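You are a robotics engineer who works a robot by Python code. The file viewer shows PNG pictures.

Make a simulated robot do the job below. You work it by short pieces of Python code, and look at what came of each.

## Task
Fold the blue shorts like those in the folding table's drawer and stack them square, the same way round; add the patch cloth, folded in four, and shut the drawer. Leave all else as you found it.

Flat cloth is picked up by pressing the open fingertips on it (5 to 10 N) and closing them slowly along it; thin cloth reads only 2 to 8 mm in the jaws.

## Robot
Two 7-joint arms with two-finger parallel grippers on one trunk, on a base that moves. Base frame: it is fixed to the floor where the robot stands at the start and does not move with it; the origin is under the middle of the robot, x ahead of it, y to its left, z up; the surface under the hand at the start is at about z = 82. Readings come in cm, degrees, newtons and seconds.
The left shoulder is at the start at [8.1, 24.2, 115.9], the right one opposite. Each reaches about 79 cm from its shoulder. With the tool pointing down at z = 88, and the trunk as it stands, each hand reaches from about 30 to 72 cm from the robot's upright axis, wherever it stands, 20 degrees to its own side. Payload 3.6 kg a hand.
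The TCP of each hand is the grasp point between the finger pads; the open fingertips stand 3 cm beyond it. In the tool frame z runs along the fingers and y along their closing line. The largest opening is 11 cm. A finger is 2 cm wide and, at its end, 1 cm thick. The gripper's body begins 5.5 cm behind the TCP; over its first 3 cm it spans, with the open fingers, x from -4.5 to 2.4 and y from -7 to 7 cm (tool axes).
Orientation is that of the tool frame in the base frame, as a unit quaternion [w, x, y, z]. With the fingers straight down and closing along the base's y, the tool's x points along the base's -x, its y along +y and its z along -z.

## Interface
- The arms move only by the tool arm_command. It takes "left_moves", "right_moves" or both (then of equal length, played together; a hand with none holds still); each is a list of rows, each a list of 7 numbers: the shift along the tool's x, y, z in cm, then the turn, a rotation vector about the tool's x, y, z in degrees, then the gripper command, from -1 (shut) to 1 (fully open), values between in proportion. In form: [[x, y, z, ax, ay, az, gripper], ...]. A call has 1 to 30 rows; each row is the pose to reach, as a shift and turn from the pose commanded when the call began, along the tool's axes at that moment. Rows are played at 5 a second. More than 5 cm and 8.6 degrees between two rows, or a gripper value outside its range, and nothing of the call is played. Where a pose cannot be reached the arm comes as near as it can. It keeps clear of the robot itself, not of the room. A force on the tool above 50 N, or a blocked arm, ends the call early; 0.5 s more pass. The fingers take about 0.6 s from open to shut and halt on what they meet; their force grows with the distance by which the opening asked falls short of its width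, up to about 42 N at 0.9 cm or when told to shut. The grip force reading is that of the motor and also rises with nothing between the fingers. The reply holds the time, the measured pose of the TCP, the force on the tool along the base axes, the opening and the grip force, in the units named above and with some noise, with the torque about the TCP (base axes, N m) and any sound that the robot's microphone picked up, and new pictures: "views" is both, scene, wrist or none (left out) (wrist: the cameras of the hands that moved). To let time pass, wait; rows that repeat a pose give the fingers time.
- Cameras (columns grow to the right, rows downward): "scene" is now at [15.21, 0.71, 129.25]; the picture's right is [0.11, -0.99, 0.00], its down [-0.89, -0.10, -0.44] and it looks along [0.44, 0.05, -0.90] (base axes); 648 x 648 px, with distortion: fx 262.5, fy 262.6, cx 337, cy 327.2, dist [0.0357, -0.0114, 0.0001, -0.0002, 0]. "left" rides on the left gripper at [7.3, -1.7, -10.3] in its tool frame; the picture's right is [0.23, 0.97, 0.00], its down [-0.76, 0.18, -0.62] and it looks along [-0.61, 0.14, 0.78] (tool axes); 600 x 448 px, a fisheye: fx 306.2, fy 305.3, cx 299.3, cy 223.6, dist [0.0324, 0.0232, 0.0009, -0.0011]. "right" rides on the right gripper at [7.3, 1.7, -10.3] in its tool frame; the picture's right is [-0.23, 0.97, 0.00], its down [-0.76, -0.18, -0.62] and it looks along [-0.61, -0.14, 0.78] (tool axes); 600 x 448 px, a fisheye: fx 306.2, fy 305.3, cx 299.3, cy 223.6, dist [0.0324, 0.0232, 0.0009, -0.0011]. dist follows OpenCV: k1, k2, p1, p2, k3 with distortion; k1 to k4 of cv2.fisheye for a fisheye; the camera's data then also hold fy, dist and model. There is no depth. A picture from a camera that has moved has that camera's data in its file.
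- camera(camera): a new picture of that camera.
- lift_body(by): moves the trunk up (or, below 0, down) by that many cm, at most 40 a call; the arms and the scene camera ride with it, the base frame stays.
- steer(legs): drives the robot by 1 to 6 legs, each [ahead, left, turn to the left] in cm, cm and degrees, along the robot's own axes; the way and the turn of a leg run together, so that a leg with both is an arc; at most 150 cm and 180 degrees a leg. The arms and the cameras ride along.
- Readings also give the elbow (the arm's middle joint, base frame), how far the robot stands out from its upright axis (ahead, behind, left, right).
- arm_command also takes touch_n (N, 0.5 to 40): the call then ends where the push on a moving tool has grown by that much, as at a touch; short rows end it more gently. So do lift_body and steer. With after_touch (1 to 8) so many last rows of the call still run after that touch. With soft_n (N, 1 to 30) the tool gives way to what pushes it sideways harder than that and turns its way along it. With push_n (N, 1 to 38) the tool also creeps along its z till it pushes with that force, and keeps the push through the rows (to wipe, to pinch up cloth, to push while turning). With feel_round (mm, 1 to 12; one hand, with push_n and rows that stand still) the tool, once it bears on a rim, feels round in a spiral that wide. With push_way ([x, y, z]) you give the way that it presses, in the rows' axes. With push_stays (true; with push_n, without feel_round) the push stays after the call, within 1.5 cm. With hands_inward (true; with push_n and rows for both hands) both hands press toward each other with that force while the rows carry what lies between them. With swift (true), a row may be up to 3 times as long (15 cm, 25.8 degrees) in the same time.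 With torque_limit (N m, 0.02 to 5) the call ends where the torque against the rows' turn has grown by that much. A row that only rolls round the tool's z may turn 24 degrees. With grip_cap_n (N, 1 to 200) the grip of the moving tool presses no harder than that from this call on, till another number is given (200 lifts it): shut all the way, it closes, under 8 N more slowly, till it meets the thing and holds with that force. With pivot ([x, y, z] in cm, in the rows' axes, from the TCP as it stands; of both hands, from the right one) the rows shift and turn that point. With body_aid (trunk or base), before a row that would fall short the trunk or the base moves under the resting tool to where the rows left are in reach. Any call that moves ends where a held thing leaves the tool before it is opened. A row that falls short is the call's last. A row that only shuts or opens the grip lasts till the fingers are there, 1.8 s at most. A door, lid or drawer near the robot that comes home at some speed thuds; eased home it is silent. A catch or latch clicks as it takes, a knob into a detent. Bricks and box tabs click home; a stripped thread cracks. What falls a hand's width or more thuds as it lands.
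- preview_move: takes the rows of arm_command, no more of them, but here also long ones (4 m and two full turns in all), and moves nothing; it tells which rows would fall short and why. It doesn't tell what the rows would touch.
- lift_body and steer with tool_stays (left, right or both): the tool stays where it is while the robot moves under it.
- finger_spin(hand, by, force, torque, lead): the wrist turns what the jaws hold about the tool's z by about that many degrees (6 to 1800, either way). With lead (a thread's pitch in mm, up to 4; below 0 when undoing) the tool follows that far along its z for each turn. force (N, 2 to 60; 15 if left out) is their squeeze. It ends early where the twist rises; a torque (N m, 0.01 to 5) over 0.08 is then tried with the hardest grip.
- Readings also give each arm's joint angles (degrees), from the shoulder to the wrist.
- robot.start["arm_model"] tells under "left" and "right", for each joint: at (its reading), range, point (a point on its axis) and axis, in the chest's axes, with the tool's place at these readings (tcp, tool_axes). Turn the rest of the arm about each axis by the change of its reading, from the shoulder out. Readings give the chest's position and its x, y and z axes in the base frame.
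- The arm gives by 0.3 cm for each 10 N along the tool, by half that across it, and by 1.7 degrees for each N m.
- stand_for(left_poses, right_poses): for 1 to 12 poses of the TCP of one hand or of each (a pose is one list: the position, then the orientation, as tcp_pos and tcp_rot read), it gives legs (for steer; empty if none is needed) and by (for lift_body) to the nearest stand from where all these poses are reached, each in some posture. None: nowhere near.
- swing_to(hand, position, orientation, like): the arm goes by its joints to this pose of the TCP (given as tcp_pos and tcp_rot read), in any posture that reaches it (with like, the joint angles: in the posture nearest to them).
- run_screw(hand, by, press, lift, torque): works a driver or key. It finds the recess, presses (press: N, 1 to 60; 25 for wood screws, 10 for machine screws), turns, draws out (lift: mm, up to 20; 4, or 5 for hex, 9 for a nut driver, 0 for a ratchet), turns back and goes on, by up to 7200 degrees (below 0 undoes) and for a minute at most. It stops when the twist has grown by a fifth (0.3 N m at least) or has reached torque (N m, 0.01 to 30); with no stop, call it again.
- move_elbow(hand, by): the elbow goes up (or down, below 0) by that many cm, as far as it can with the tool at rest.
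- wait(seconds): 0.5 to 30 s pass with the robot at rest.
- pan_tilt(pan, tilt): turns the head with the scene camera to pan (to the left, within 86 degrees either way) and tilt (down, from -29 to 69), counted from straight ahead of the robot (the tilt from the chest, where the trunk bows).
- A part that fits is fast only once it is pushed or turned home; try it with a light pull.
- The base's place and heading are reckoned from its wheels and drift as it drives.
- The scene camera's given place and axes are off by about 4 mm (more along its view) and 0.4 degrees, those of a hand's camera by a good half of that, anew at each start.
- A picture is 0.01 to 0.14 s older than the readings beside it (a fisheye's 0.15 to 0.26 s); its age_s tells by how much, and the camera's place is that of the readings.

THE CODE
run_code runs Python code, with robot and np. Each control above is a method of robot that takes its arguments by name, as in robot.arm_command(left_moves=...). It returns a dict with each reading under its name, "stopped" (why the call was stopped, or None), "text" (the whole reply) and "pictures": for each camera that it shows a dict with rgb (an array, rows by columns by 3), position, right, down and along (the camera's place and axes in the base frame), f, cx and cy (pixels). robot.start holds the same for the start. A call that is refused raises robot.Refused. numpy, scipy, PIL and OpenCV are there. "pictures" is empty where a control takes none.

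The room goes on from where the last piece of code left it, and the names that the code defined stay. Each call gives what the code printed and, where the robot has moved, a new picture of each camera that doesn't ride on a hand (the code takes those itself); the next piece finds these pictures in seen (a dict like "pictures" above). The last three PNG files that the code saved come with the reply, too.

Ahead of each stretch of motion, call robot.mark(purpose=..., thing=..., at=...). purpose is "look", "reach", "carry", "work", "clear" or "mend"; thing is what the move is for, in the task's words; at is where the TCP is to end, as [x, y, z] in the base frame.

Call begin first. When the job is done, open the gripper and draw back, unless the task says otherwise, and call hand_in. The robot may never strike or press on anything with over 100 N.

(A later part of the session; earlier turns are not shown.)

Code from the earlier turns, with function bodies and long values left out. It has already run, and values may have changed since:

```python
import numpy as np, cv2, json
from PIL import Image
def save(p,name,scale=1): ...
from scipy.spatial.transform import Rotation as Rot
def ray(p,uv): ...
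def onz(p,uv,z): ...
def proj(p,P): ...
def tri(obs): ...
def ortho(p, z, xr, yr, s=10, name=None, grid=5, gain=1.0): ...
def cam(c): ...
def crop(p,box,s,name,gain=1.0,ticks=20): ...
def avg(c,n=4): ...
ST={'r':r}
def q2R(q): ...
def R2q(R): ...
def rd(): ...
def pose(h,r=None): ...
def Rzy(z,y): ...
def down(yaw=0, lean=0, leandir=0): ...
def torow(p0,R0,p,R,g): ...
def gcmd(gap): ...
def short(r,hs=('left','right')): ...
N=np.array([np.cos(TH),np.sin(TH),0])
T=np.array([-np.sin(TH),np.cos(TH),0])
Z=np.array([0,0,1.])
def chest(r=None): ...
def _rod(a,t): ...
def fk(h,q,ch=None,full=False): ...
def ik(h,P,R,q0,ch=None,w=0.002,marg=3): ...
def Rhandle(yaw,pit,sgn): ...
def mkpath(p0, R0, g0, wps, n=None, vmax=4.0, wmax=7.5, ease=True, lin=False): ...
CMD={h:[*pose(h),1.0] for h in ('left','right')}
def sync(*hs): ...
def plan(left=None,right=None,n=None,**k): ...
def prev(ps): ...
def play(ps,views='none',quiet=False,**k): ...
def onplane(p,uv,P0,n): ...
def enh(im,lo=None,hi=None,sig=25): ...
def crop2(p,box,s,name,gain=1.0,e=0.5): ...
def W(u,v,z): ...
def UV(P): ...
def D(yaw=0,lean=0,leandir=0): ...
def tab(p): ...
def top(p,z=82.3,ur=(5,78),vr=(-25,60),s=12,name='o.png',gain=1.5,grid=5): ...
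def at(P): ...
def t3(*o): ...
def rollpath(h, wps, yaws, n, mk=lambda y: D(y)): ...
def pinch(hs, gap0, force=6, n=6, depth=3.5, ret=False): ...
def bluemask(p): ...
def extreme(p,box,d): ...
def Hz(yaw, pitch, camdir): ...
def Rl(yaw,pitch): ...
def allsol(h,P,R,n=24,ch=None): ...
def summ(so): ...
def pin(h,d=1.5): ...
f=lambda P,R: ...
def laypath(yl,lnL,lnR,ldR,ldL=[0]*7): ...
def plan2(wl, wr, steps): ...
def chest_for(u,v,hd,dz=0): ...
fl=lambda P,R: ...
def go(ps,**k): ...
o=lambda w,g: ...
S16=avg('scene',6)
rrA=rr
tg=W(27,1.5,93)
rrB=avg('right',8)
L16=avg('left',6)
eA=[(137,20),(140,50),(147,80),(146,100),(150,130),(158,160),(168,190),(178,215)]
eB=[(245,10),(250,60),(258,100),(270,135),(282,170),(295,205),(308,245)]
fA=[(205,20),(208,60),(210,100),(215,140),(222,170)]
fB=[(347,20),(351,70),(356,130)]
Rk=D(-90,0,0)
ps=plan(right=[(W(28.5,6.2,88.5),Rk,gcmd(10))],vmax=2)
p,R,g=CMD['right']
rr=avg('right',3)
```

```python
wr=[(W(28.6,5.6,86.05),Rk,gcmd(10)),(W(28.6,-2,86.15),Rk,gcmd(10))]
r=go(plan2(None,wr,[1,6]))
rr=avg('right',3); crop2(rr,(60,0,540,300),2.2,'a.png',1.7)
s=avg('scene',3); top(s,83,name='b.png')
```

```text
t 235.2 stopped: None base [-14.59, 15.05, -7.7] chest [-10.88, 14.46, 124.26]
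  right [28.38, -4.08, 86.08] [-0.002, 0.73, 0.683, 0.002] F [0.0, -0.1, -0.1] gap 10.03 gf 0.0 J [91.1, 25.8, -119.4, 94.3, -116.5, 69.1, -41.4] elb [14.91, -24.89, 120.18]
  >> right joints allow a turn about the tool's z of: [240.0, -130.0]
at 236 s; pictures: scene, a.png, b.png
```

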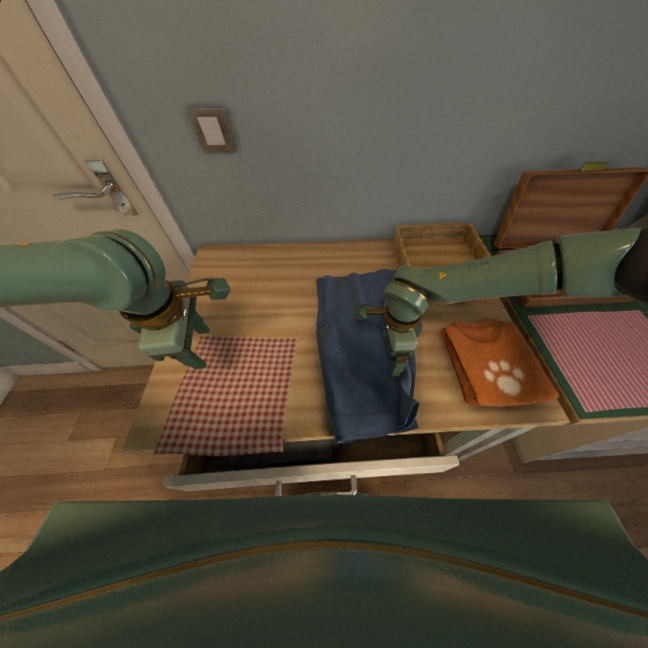

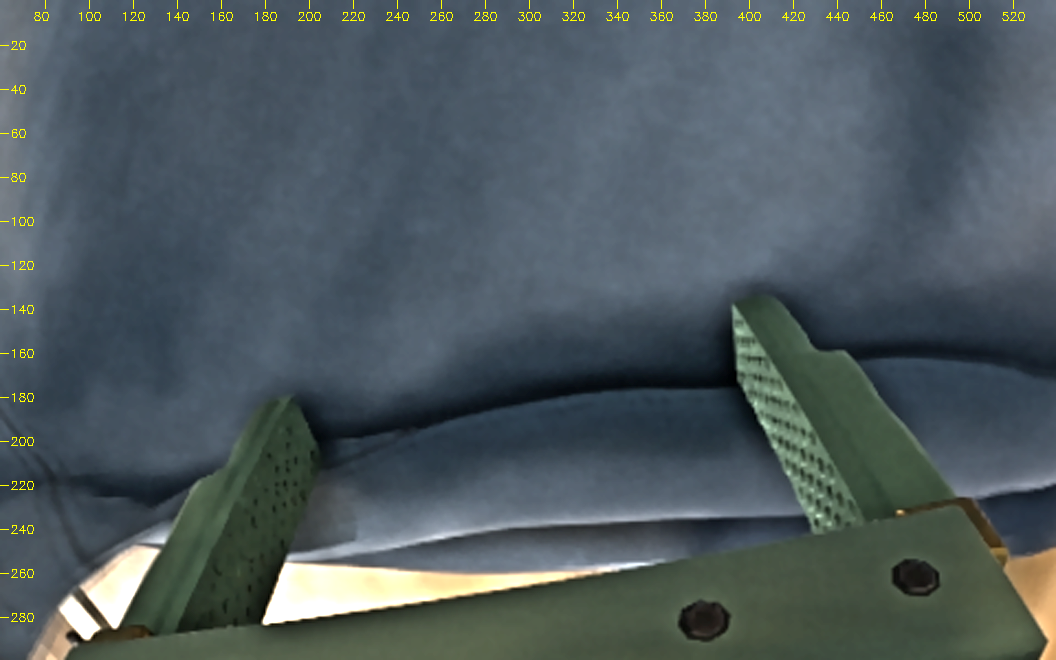

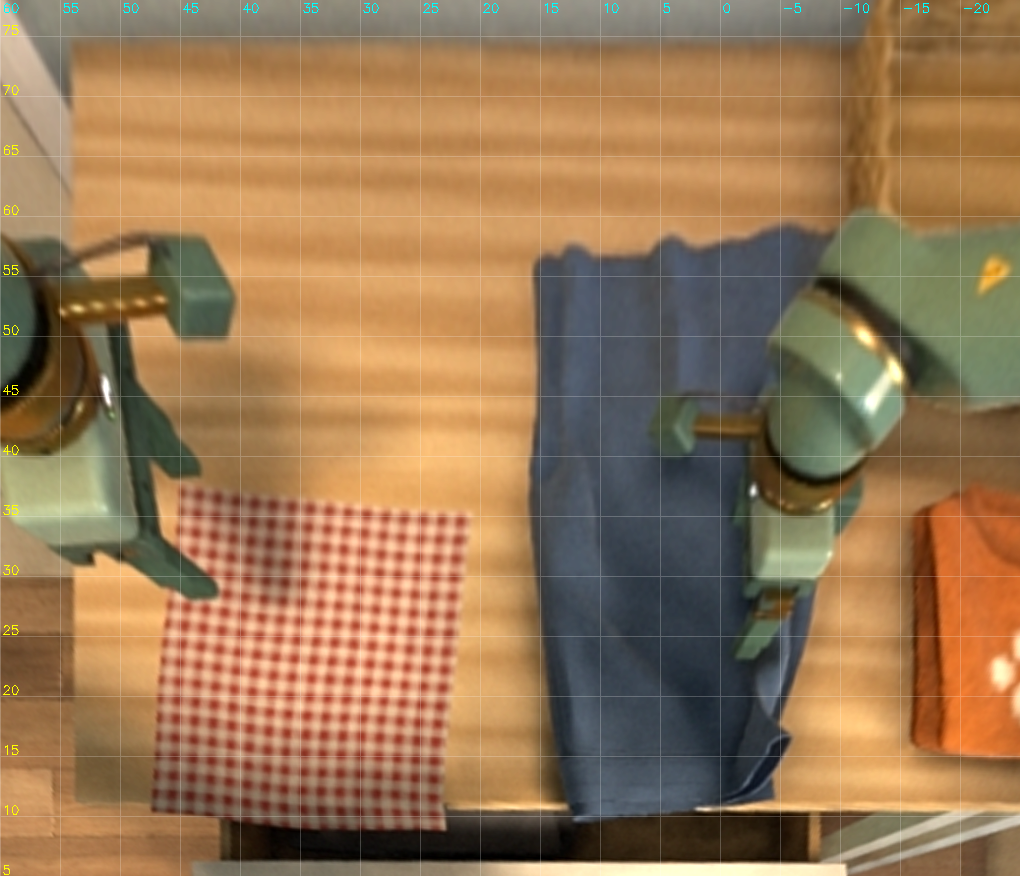

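```python
wr=[(W(28.6,-11,86.2),Rk,gcmd(10)),(W(28.6,-13,92),Rk,gcmd(10)),(W(26,-16,99),Rk,gcmd(8))]
r=go(plan2(None,wr,[7,3,3]))
S17=avg('scene',6); top(S17,83,name='b.png')
crop2(S17,(290,250,450,460),5,'c.png',1.8)
```

```text
t 239.5 stopped: None base [-14.59, 15.05, -7.7] chest [-10.89, 14.47, 124.26]
  right [24.9, -17.82, 98.92] [0.0, 0.731, 0.683, 0.003] F [0.1, 0.2, -0.2] gap 7.99 gf 0.1 J [112.1, 53.4, -122.4, 112.1, -111.1, 80.9, -61.4] elb [4.61, -35.79, 128.29]
  >> right joints allow a turn about the tool's z of: [240.0, -110.0]
at 239 s; pictures: scene, b.png, c.png
```

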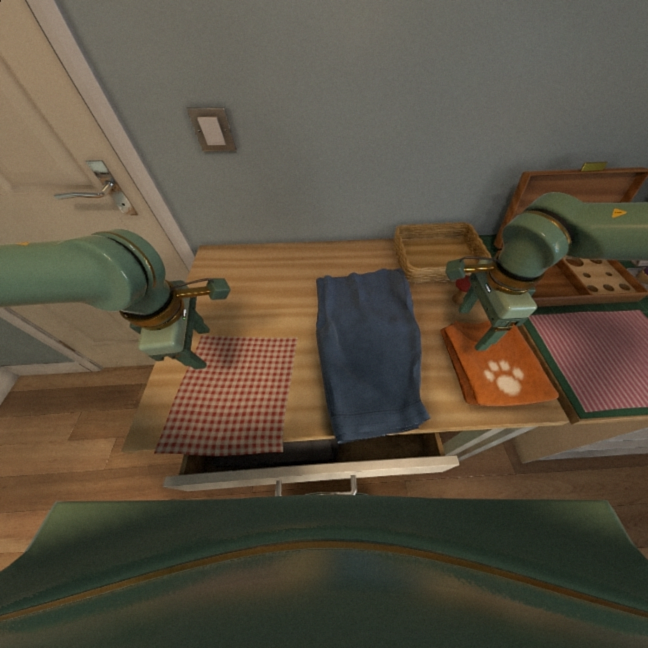

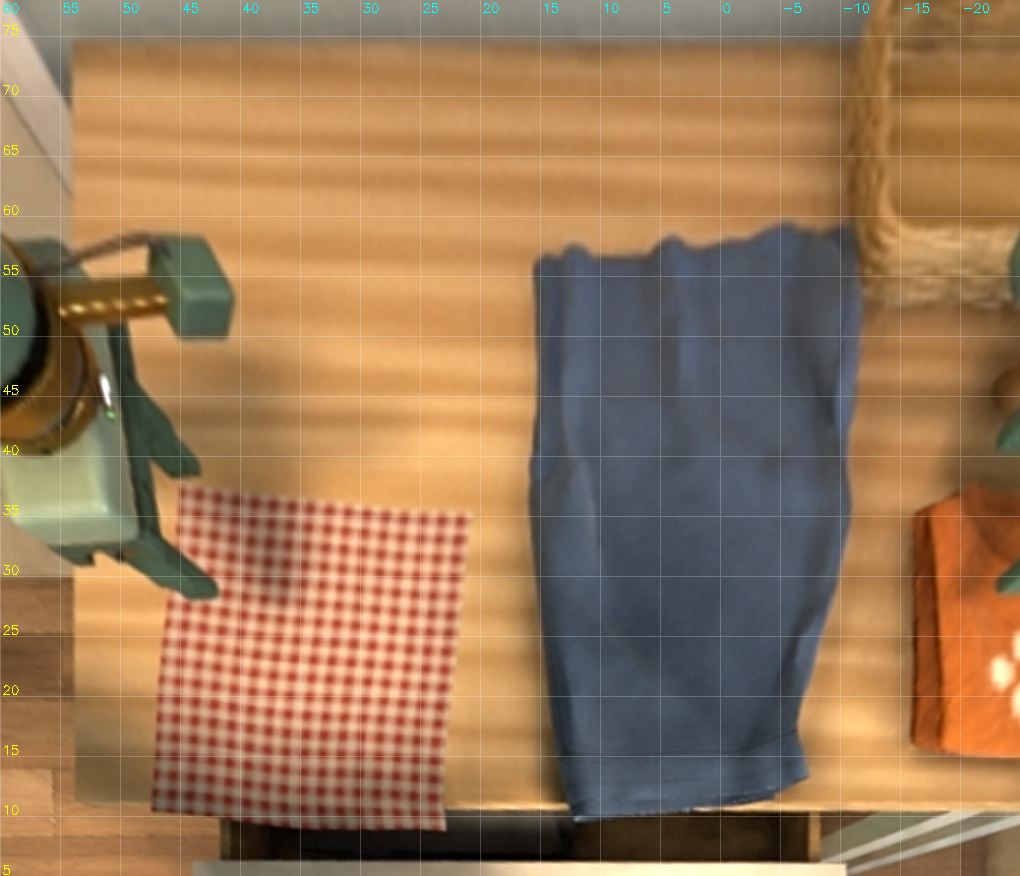

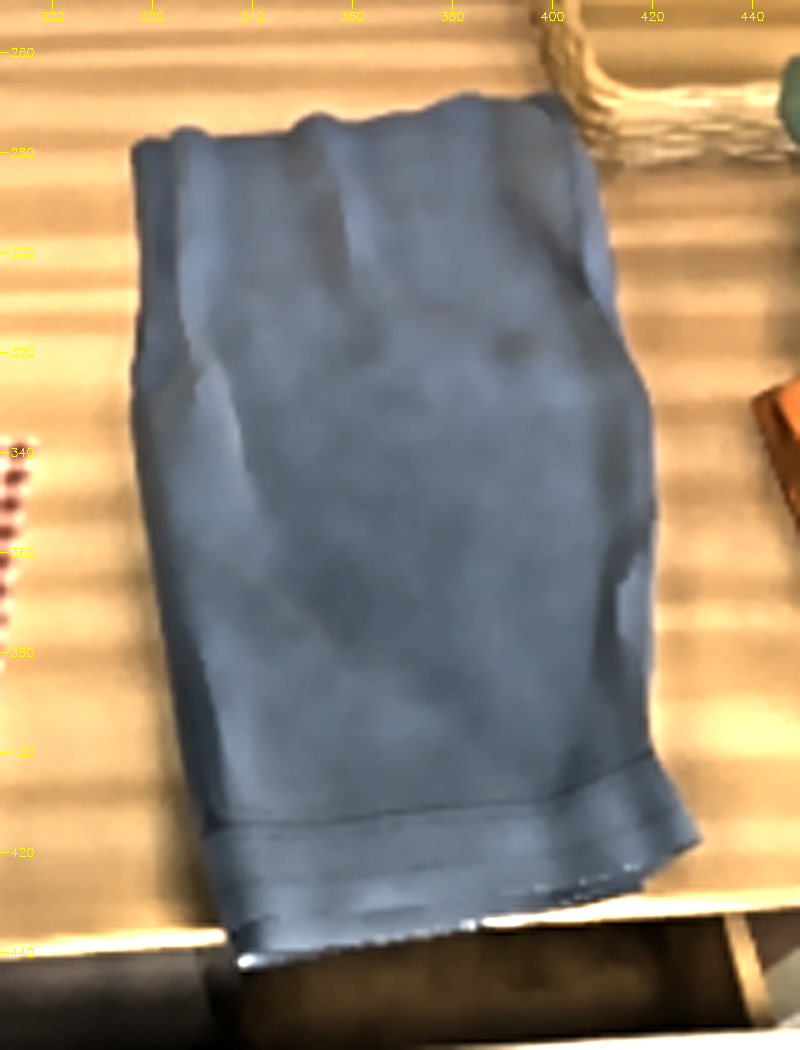

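```python
def DL(yaw,side,fwd=0):
    # vertical tool, yawed, wrist leaning outward by 'side' (fingers toward +v if side>0), fingers ahead by 'fwd'
    return Rot.from_rotvec(-T*np.radians(fwd))*Rot.from_rotvec(N*np.radians(side))*D(yaw)
ft=lambda P,R,g=-1:(P-R.apply([0,0,3.0]),R,g)
print(UV(DL(0,15,10).apply([0,0,1])))
g0=gcmd(5.6)
for side in (14,20):
    RLp=DL(276,-side); RRp=DL(-264,side)
    wl=[ft(W(20,26,95),DL(185,-side/2),g0),ft(W(12.1,10.4,86.5),RLp,g0)]
    wr=[ft(W(20,-11,94),DL(-177,side/2),g0),ft(W(13.0,-2.3,86.5),RRp,g0)]
    ps=plan2(wl,wr,[12,12]); print(side,prev(ps))
    wl2=wl+[ft(W(12.1,10.4,82.5),RLp),ft(W(14,12,107),DL(270,-side)),ft(W(28,12,98),DL(270,-side)),ft(W(39,12,86.5),DL(270,-side))]
    wr2=wr+[ft(W(13.0,-2.3,82.5),RRp),ft(W(14,-0.7,107),DL(-270,side)),ft(W(28,-0.7,98),DL(-270,side)),ft(W(39,-0.7,86.5),DL(-270,side))]
    print(prev(plan2(wl2,wr2,[12,12,2,8,6,6])))
```

```text
[ 0.17  0.26 -0.95]
14 left hand would fall short: row 24 (row 24: joint 2, 3, 7 at its end (1 is at the shoulder); short by 0.5 cm and 75.0 degrees; another posture of the arm reaches the last pose; with body_aid the robot looks for a place from which the rows are in reach)
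left hand would fall short: row 16, 17, 18, 19 (row 16: joint 2, 3, 7 at its end (1 is at the shoulder); short by 0.3 cm and 78.0 degrees; another posture of the arm reaches the last pose; with body_aid the robot looks for a place from which the rows are in reach)
20 left hand would fall short: row 24 (row 24: the arm would meet the robot's body; short by 0.8 cm and 143.0 degrees; another posture of the arm reaches the last pose; with body_aid the robot looks for a place from which the rows are in reach)
left hand would fall short: row 16, 17, 18, 19, 20 (row 16: the arm would meet the robot's body; short by 0.5 cm and 146.0 degrees; another posture of the arm reaches the last pose; with body_aid the robot looks for a place from which the rows are in reach)
at 239 s; pictures: scene
```

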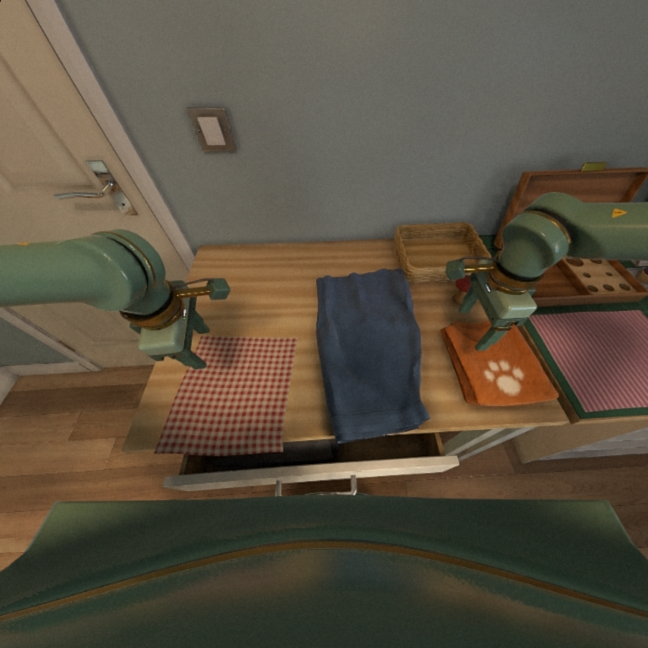

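```python
def rowsof(h,v):
    out=[];last=np.zeros(3)
    for w in v:
        r_=torow(CMD[h][0],CMD[h][1],*w); a=np.array(r_[3:6]); n=np.linalg.norm(a)
        if n>1e-6:
            b=a*(n-360)/n
            if np.linalg.norm(b-last)<np.linalg.norm(a-last): a=b
        last=a; r_[3:6]=[float(x) for x in a]; out.append(r_)
    return out
def prev(ps):
    m=max(len(v) for v in ps.values()); idx=list(range(m)) if m<=30 else list(np.linspace(0,m-1,30).round().astype(int))
    return robot.preview_move(**{h+'_moves':[rowsof(h,v)[i] for i in idx] for h,v in ps.items()})['text']
def play(ps,views='none',quiet=False,**k):
    m=max(len(v) for v in ps.values()); nch=int(np.ceil(m/30)); sz=int(np.ceil(m/nch))
    for a in range(0,m,sz):
        args={h+'_moves':rowsof(h,v[a:a+sz]) for h,v in ps.items()}
        r=robot.arm_command(**args,**k); ST['r']=r
        bad=r['stopped'] or 'out of reach' in r['text']
        for h,v in ps.items():
            w=v[a:a+sz][-1]; CMD[h]=[np.array(w[0]),w[1],w[2]]
            p,R=pose(h)
            if bad or 'push_n' in k or 'soft_n' in k or np.linalg.norm(p-w[0])>1.0: CMD[h][0],CMD[h][1]=p,R
        if bad: break
    if not quiet: short(r,list(ps))
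    return r
for side in (14,20):
    RLp=DL(276,-side); RRp=DL(-264,side)
    wl=[ft(W(20,26,95),DL(185,-side/2),g0),ft(W(12.1,10.4,86.5),RLp,g0)]
    wr=[ft(W(20,-11,94),DL(-177,side/2),g0),ft(W(13.0,-2.3,86.5),RRp,g0)]
    ps=plan2(wl,wr,[12,12]); print(side,prev(ps))
    wl2=wl+[ft(W(12.1,10.4,82.5),RLp),ft(W(14,12,107),DL(270,-side)),ft(W(28,12,98),DL(270,-side)),ft(W(39,12,86.5),DL(270,-side))]
    wr2=wr+[ft(W(13.0,-2.3,82.5),RRp),ft(W(14,-0.7,107),DL(-270,side)),ft(W(28,-0.7,98),DL(-270,side)),ft(W(39,-0.7,86.5),DL(-270,side))]
    print(prev(plan2(wl2,wr2,[12,12,2,8,6,6])))
```

```text
14 every row is in reach
every row is in reach
20 every row is in reach
every row is in reach
at 239 s; pictures: scene
```

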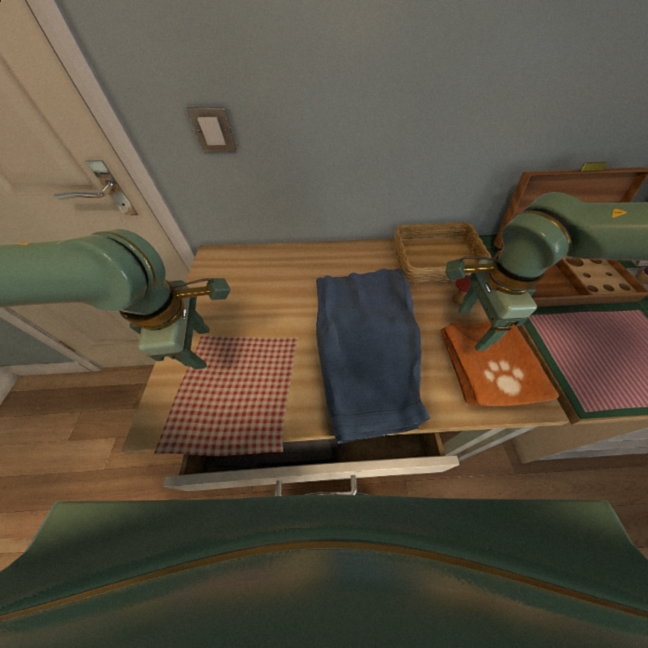

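```python
for side in (8,14):
    RLp=DL(276,-side,1.5); RRp=DL(-264,side,1.5)
    wl=[ft(W(20,26,95),DL(185,-side/2),g0),ft(W(12.1,10.4,86.5),RLp,g0)]
    wr=[ft(W(20,-11,94),DL(-177,side/2),g0),ft(W(13.0,-2.3,86.5),RRp,g0)]
    wl2=wl+[ft(W(12.1,10.4,82.5),RLp),ft(W(14,12,107),DL(270,-side)),ft(W(28,12,98),DL(270,-side)),ft(W(39,12,86.5),DL(270,-side))]
    wr2=wr+[ft(W(13.0,-2.3,82.5),RRp),ft(W(14,-0.7,107),DL(-270,side)),ft(W(28,-0.7,98),DL(-270,side)),ft(W(39,-0.7,86.5),DL(-270,side))]
    t=prev(plan2(wl2,wr2,[12,12,2,8,6,6])); print(side,t)
    if 'every row' in t: break
robot.mark(purpose="reach",thing="blue shorts' waistband",at=at(W(12.1,10.4,85.3)))
r=go(plan2(wl,wr,[11,11]))
l=avg('left',4);rr=avg('right',4)
Image.fromarray(np.hstack([crop2(l,(100,0,520,300),2,None,1.8),crop2(rr,(80,0,500,300),2,None,1.8)])).save('a.png')
Image.fromarray(np.hstack([top(l,82.8,(4,26),(-12,20),25,None,1.8,2),top(rr,82.8,(4,26),(-12,20),25,None,1.8,2)])).save('b.png')
```

```text
8 every row is in reach
t 245.1 stopped: None base [-14.59, 15.05, -7.7] chest [-10.87, 14.47, 124.3]
  left [12.63, 10.03, 89.46] [0.051, 0.696, 0.715, -0.045] F [1.8, -0.4, -0.7] gap 5.59 gf 0.0 J [89.2, 8.8, -116.8, 120.1, 84.9, -75.4, 59.1] elb [25.2, 36.19, 119.2]
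  right [12.8, -3.75, 89.39] [-0.061, 0.719, -0.691, -0.037] F [-0.1, -0.3, -0.4] gap 5.62 gf 0.0 J [73.9, 48.3, -103.1, 133.1, -146.6, 84.7, 145.2] elb [5.7, -33.79, 114.92]
  >> left joints allow a turn about the tool's z of: [230.0, -110.0]
  >> right joints allow a turn about the tool's z of: [50.0, -350.0]
at 245 s; pictures: scene, a.png, b.png
```

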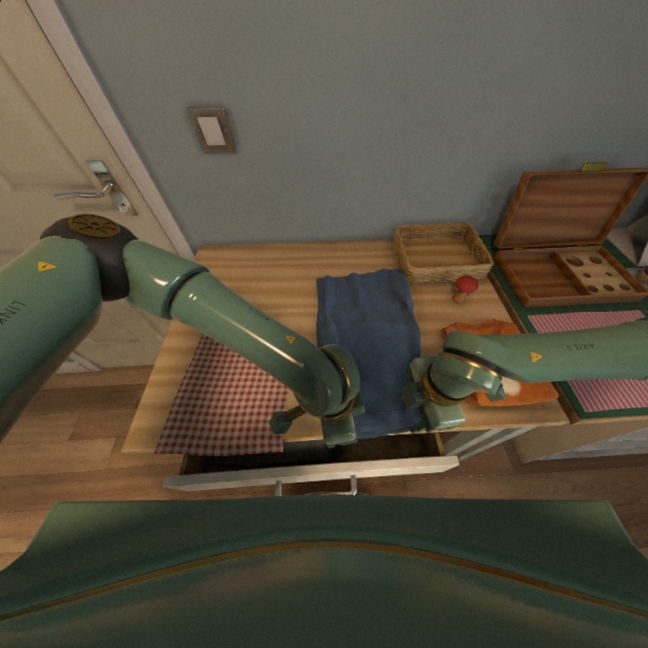

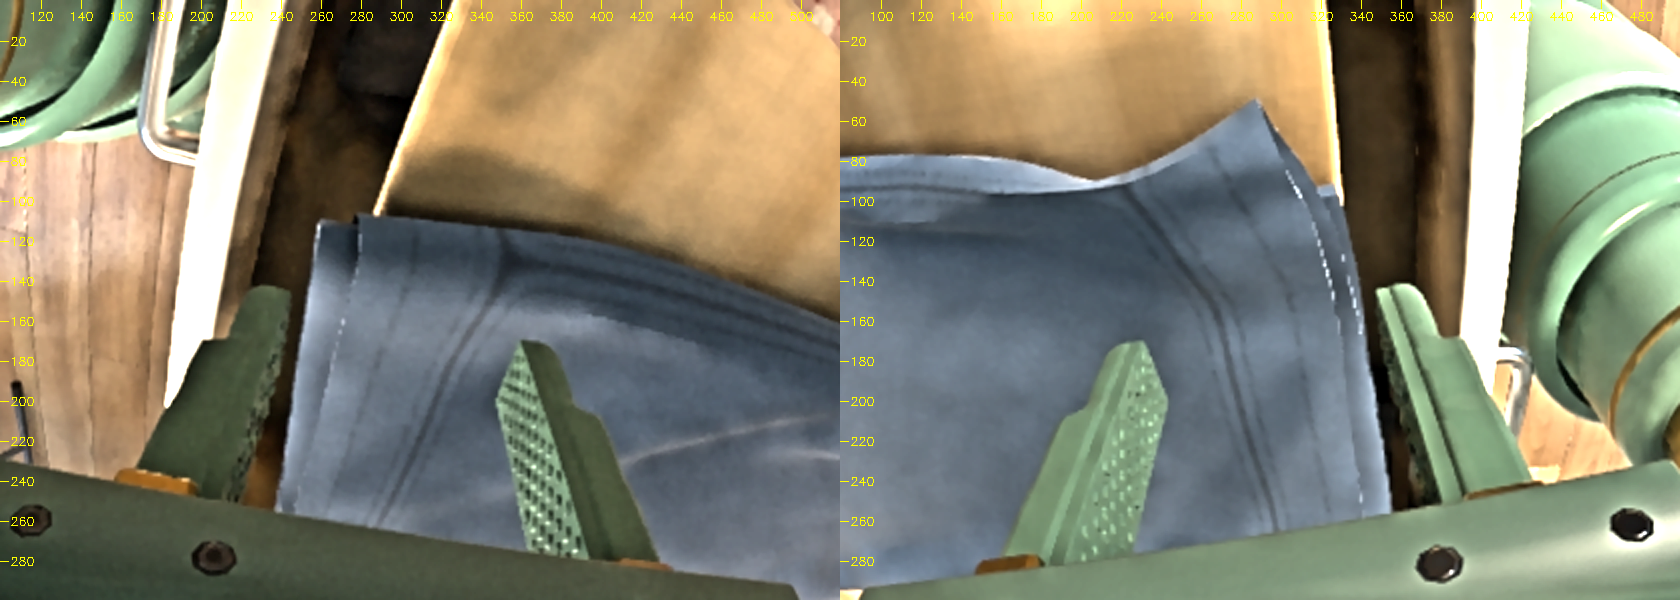

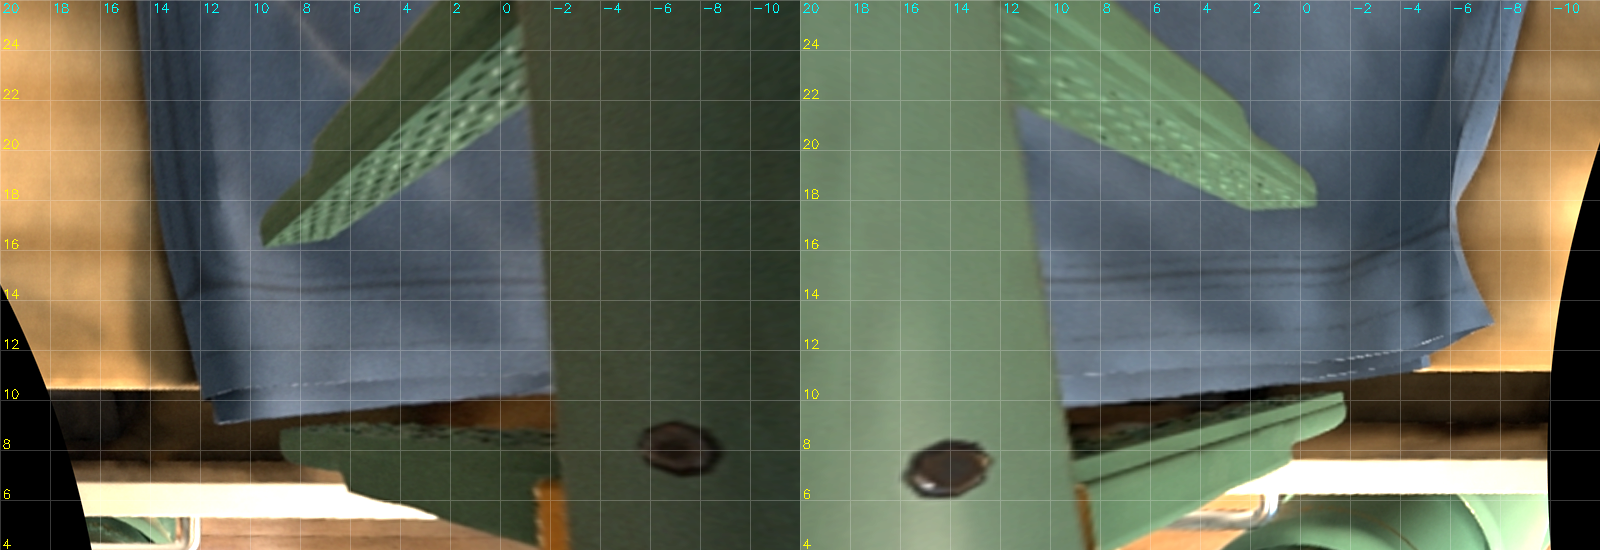

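```python
def pinch2(hs,force=6,n=6,pre=4):
    rows={h:[(CMD[h][0],CMD[h][1],g_) for g_ in [CMD[h][2]]*pre+list(np.linspace(CMD[h][2],-1,n+1))[1:]+[-1]] for h in hs}
    return play(rows,push_n=force)
wl=[ft(W(11.7,9.9,82.9),RLp,g0)]; wr=[ft(W(13.0,-2.6,82.9),RRp,g0)]
r=go(plan2(wl,wr,[4]))
r=pinch2(['left','right'])
l=avg('left',2);rr=avg('right',2)
Image.fromarray(np.hstack([crop2(l,(100,0,520,300),2,None,1.8),crop2(rr,(80,0,500,300),2,None,1.8)])).save('a.png')
```

```text
t 246.4 stopped: None base [-14.59, 15.05, -7.7] chest [-10.89, 14.48, 124.3]
  left [12.21, 9.62, 85.89] [0.051, 0.696, 0.715, -0.044] F [1.9, -0.3, -0.6] gap 5.59 gf 0.4 J [84.1, 7.3, -119.2, 115.7, 79.8, -74.0, 58.5] elb [24.5, 35.49, 116.39]
  right [12.71, -3.99, 85.72] [-0.061, 0.72, -0.691, -0.037] F [-0.1, 0.0, 0.1] gap 5.62 gf 0.1 J [69.0, 47.5, -104.4, 128.6, -150.0, 80.8, 144.9] elb [4.99, -33.4, 113.0]
  >> left joints allow a turn about the tool's z of: [250.0, -120.0]
  >> right joints allow a turn about the tool's z of: [50.0, -350.0]
t 249.7 stopped: None base [-14.59, 15.04, -7.7] chest [-10.93, 14.45, 124.31]
  left [12.2, 9.46, 85.69] [0.055, 0.696, 0.714, -0.046] F [2.4, -2.3, 5.9] gap 0.78 gf 26.6 J [83.7, 7.3, -119.2, 115.5, 78.9, -73.8, 58.6] elb [24.49, 35.49, 116.1]
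  right [12.72, -3.83, 85.27] [-0.063, 0.718, -0.692, -0.033] F [0.0, 0.7, 7.2] gap 0.85 gf 29.6 J [68.1, 47.0, -104.3, 128.0, -151.2, 80.7, 145.5] elb [5.11, -33.21, 112.61]
  >> left joints allow a turn about the tool's z of: [250.0, -120.0]
  >> right joints allow a turn about the tool's z of: [50.0, -350.0]
at 250 s; pictures: scene, a.png
```

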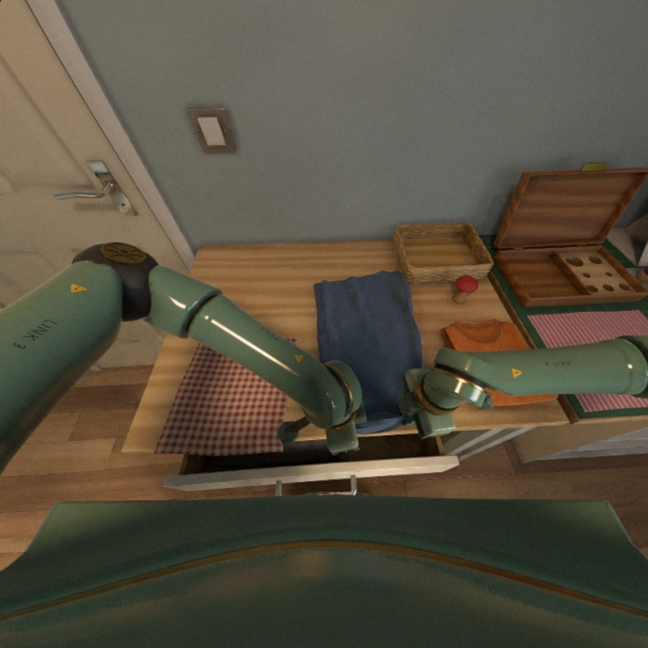

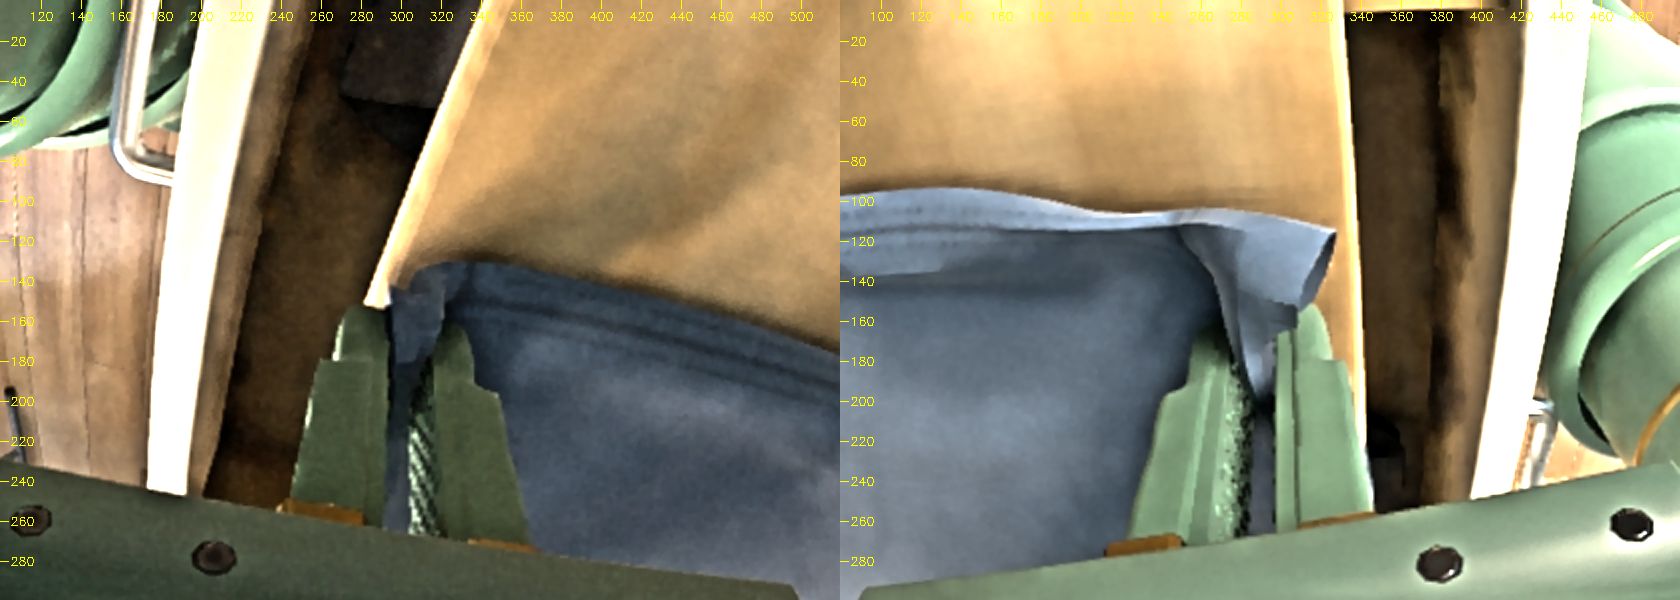

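```python
def tipof(h): return CMD[h][0]+CMD[h][1].apply([0,0,3.0])
print(UV(tipof('left')),UV(tipof('right')))
RL2=DL(270,-8); RR2=DL(-270,8)
wl=[ft(W(12.2,10.8,89),DL(274,-8)),ft(W(13,13,106),RL2)]
wr=[ft(W(13.0,-1.8,89),DL(-266,8)),ft(W(13,0.4,106),RR2)]
robot.mark(purpose="work",thing="blue shorts",at=at(W(39,13,89)))
r=go(plan2(wl,wr,[4,8]))
l=avg('left',2);rr=avg('right',2);s=avg('scene',2)
Image.fromarray(np.hstack([crop2(l,(0,0,600,300),1.5,None,1.8),crop2(rr,(0,0,600,300),1.5,None,1.8)])).save('a.png')
Image.fromarray(np.hstack([top(x,82.8,(5,55),(-18,28),12,None,1.8) for x in (l,rr,s)])).save('b.png')
```

```text
[11.58  9.87 82.72] [13.05 -2.52 82.3 ]
t 252.5 stopped: None base [-14.59, 15.05, -7.7] chest [-10.92, 14.5, 124.33]
  left [13.88, 12.46, 108.65] [0.045, 0.727, 0.683, -0.053] F [1.3, -4.0, -1.6] gap 0.78 gf 25.7 J [116.1, 18.8, -100.2, 130.2, 122.7, -80.1, 45.8] elb [23.8, 41.5, 134.21]
  right [13.0, -0.96, 108.75] [0.053, -0.681, 0.729, 0.051] F [0.3, 3.4, -1.0] gap 0.81 gf 28.6 J [95.0, 43.6, -80.9, 140.2, -117.6, 106.0, 149.3] elb [9.49, -32.31, 124.29]
  >> left joints allow a turn about the tool's z of: [260.0, -180.0]
  >> right joints allow a turn about the tool's z of: [60.0, -330.0]
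at 253 s; pictures: scene, a.png, b.png
```

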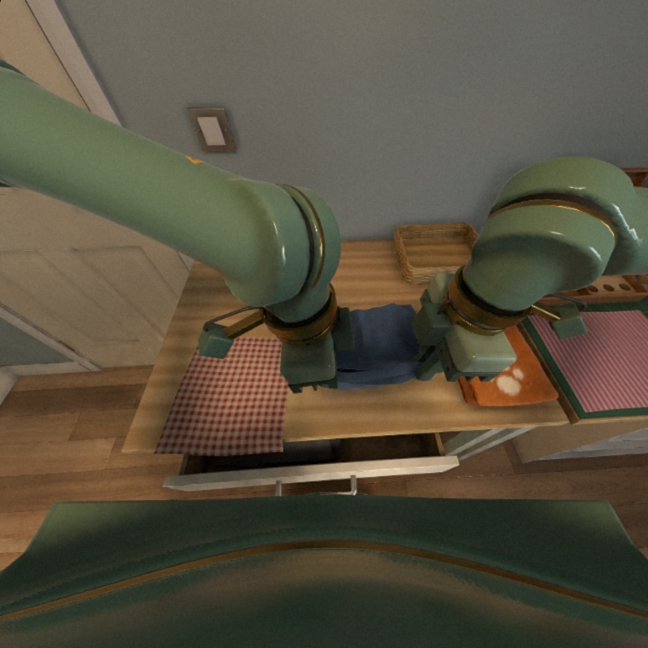

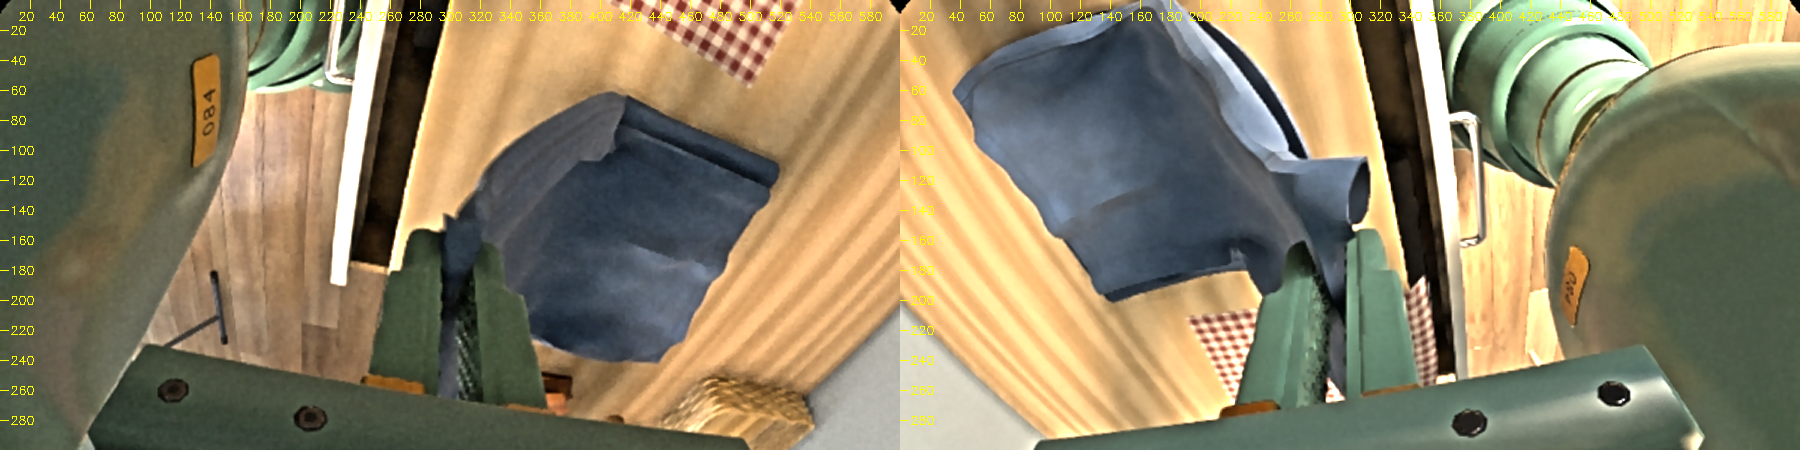

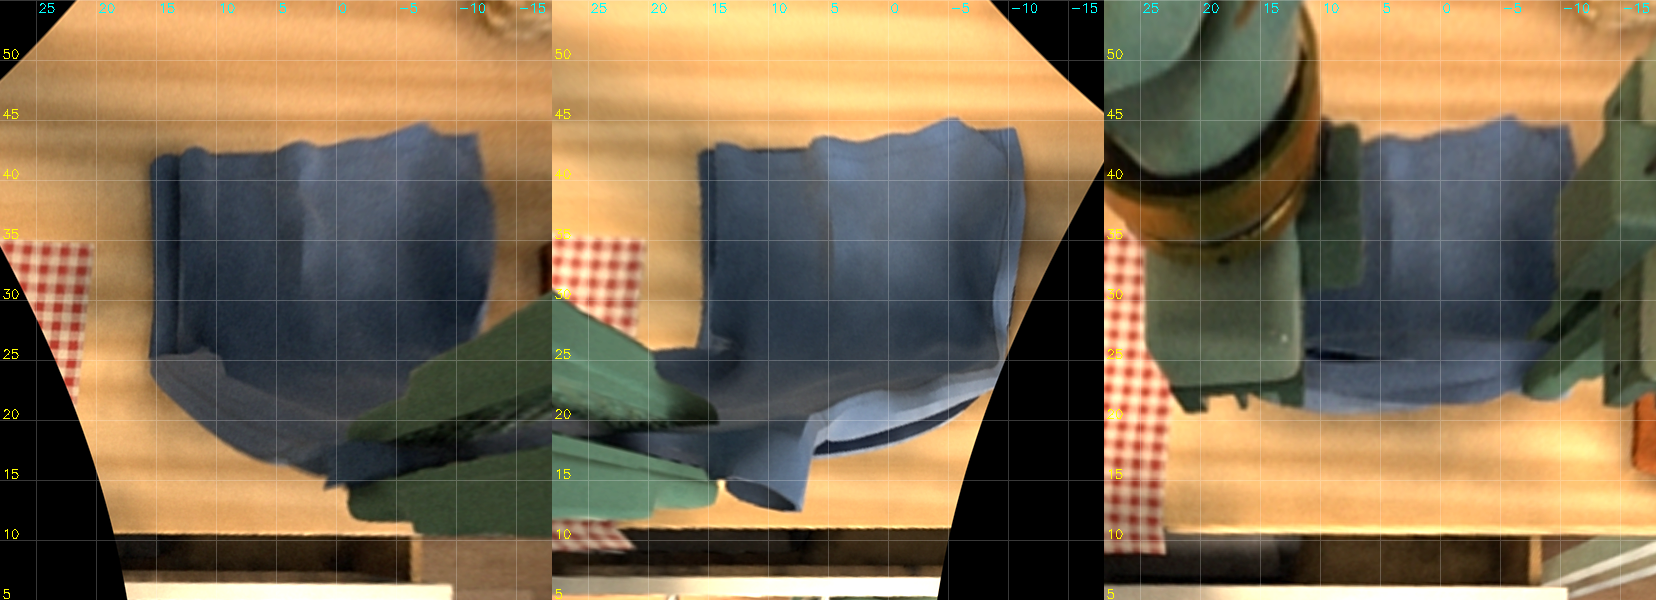

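```python
r=robot.steer(legs=[[-6,0,0]]); short(r); sync()
print(UV(tipof('left')),UV(tipof('right')),UV([*r['robot x, y, heading'][:2],0]))
l=avg('left',2);rr=avg('right',2);s=avg('scene',2)
Image.fromarray(np.hstack([top(x,82.8,(5,55),(-18,28),12,None,1.8) for x in (l,rr,s)])).save('b.png')
```

```text
t 254.8 stopped: None base [-20.38, 15.29, -7.8] chest [-16.77, 15.24, 124.28]
  left [8.05, 13.22, 108.68] [0.044, 0.727, 0.683, -0.053] F [1.4, -4.2, -1.3] gap 0.78 gf 26.3 J [116.2, 18.8, -100.1, 130.0, 123.0, -80.2, 45.7] elb [17.81, 42.31, 134.22]
  right [7.16, -0.23, 108.69] [0.052, -0.681, 0.729, 0.052] F [0.6, 3.7, -1.1] gap 0.81 gf 29.1 J [95.0, 43.6, -80.9, 140.1, -117.6, 106.0, 149.3] elb [3.5, -31.5, 124.29]
[  7.09  13.34 105.71] [  7.14   0.71 105.72] [-21.4   13.83   0.  ]
at 255 s; pictures: scene, b.png
```

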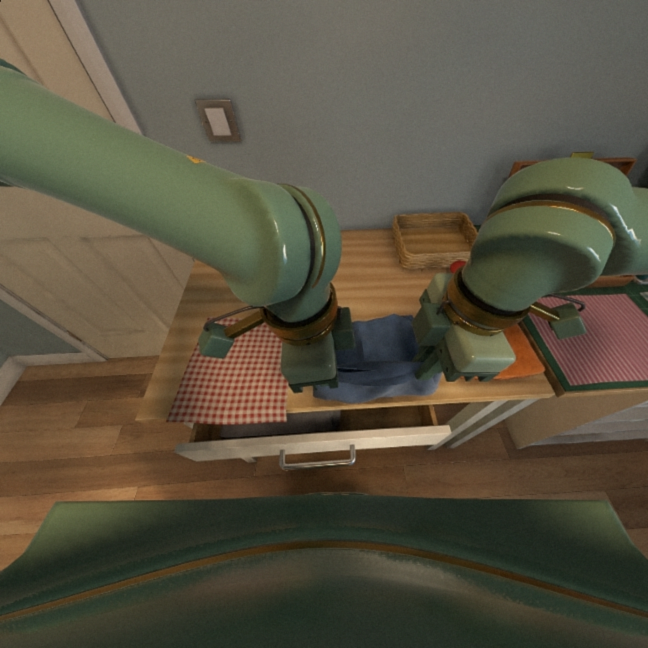

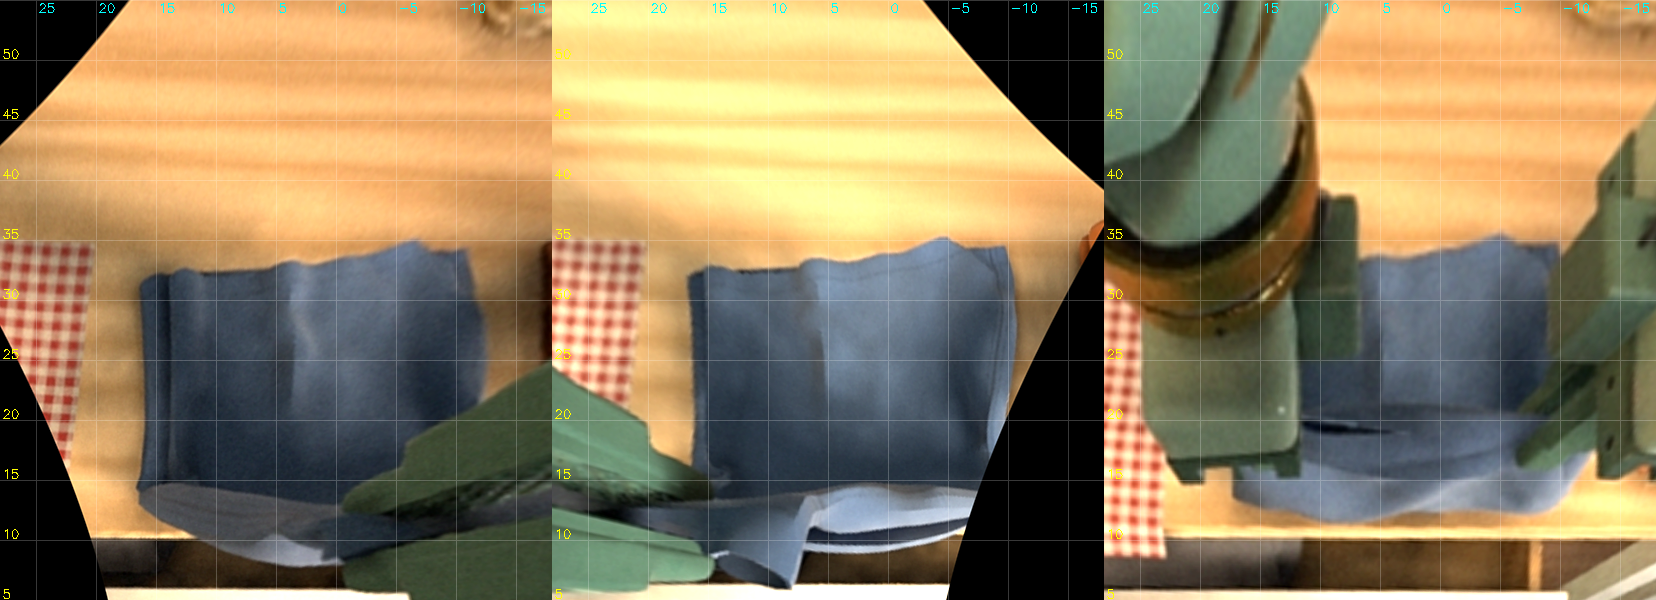

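```python
Image.fromarray(np.hstack([crop2(l,(200,0,600,300),2,None,1.8),crop2(rr,(0,0,400,300),2,None,1.8)])).save('c.png')
F=14.7
pts=[(F+2,102),(F+11.5,98),(F+17.8,92),(F+20,87.5)]
wl=[ft(W(u-0.3,13.6,z),DL(270,-8,a)) for (u,z),a in zip(pts,(0,0,-3,-6))]
wr=[ft(W(u+0.4,1.4,z),DL(-270,8,a)) for (u,z),a in zip(pts,(0,0,-3,-6))]
r=go(plan2(wl,wr,[4,4,4,3]))
l=avg('left',2);rr=avg('right',2);s=avg('scene',2)
Image.fromarray(np.hstack([crop2(l,(0,0,600,300),1.5,None,1.8),crop2(rr,(0,0,600,300),1.5,None,1.8)])).save('a.png')
top(s,83.5,(5,55),(-18,28),18,'b.png',1.8)
```

```text
t 258.8 stopped: None base [-20.37, 15.29, -7.8] chest [-16.85, 15.27, 124.3]
  left [35.51, 11.54, 90.45] [0.01, 0.728, 0.68, -0.088] F [1.7, -1.3, -0.8] gap 0.74 gf 24.7 J [82.9, 4.5, -97.5, 47.9, 121.7, -87.1, -18.6] elb [18.4, 34.42, 116.8]
  right [35.28, -1.48, 90.49] [0.016, -0.678, 0.73, 0.086] F [-0.3, 0.3, -0.7] gap 0.81 gf 28.7 J [81.3, 10.3, -92.1, 47.0, -114.8, 92.5, 94.4] elb [11.29, -15.68, 116.22]
  >> left joints allow a turn about the tool's z of: [160.0, -210.0]
  >> right joints allow a turn about the tool's z of: [80.0, -260.0]
at 259 s; pictures: scene, c.png, a.png, b.png
```

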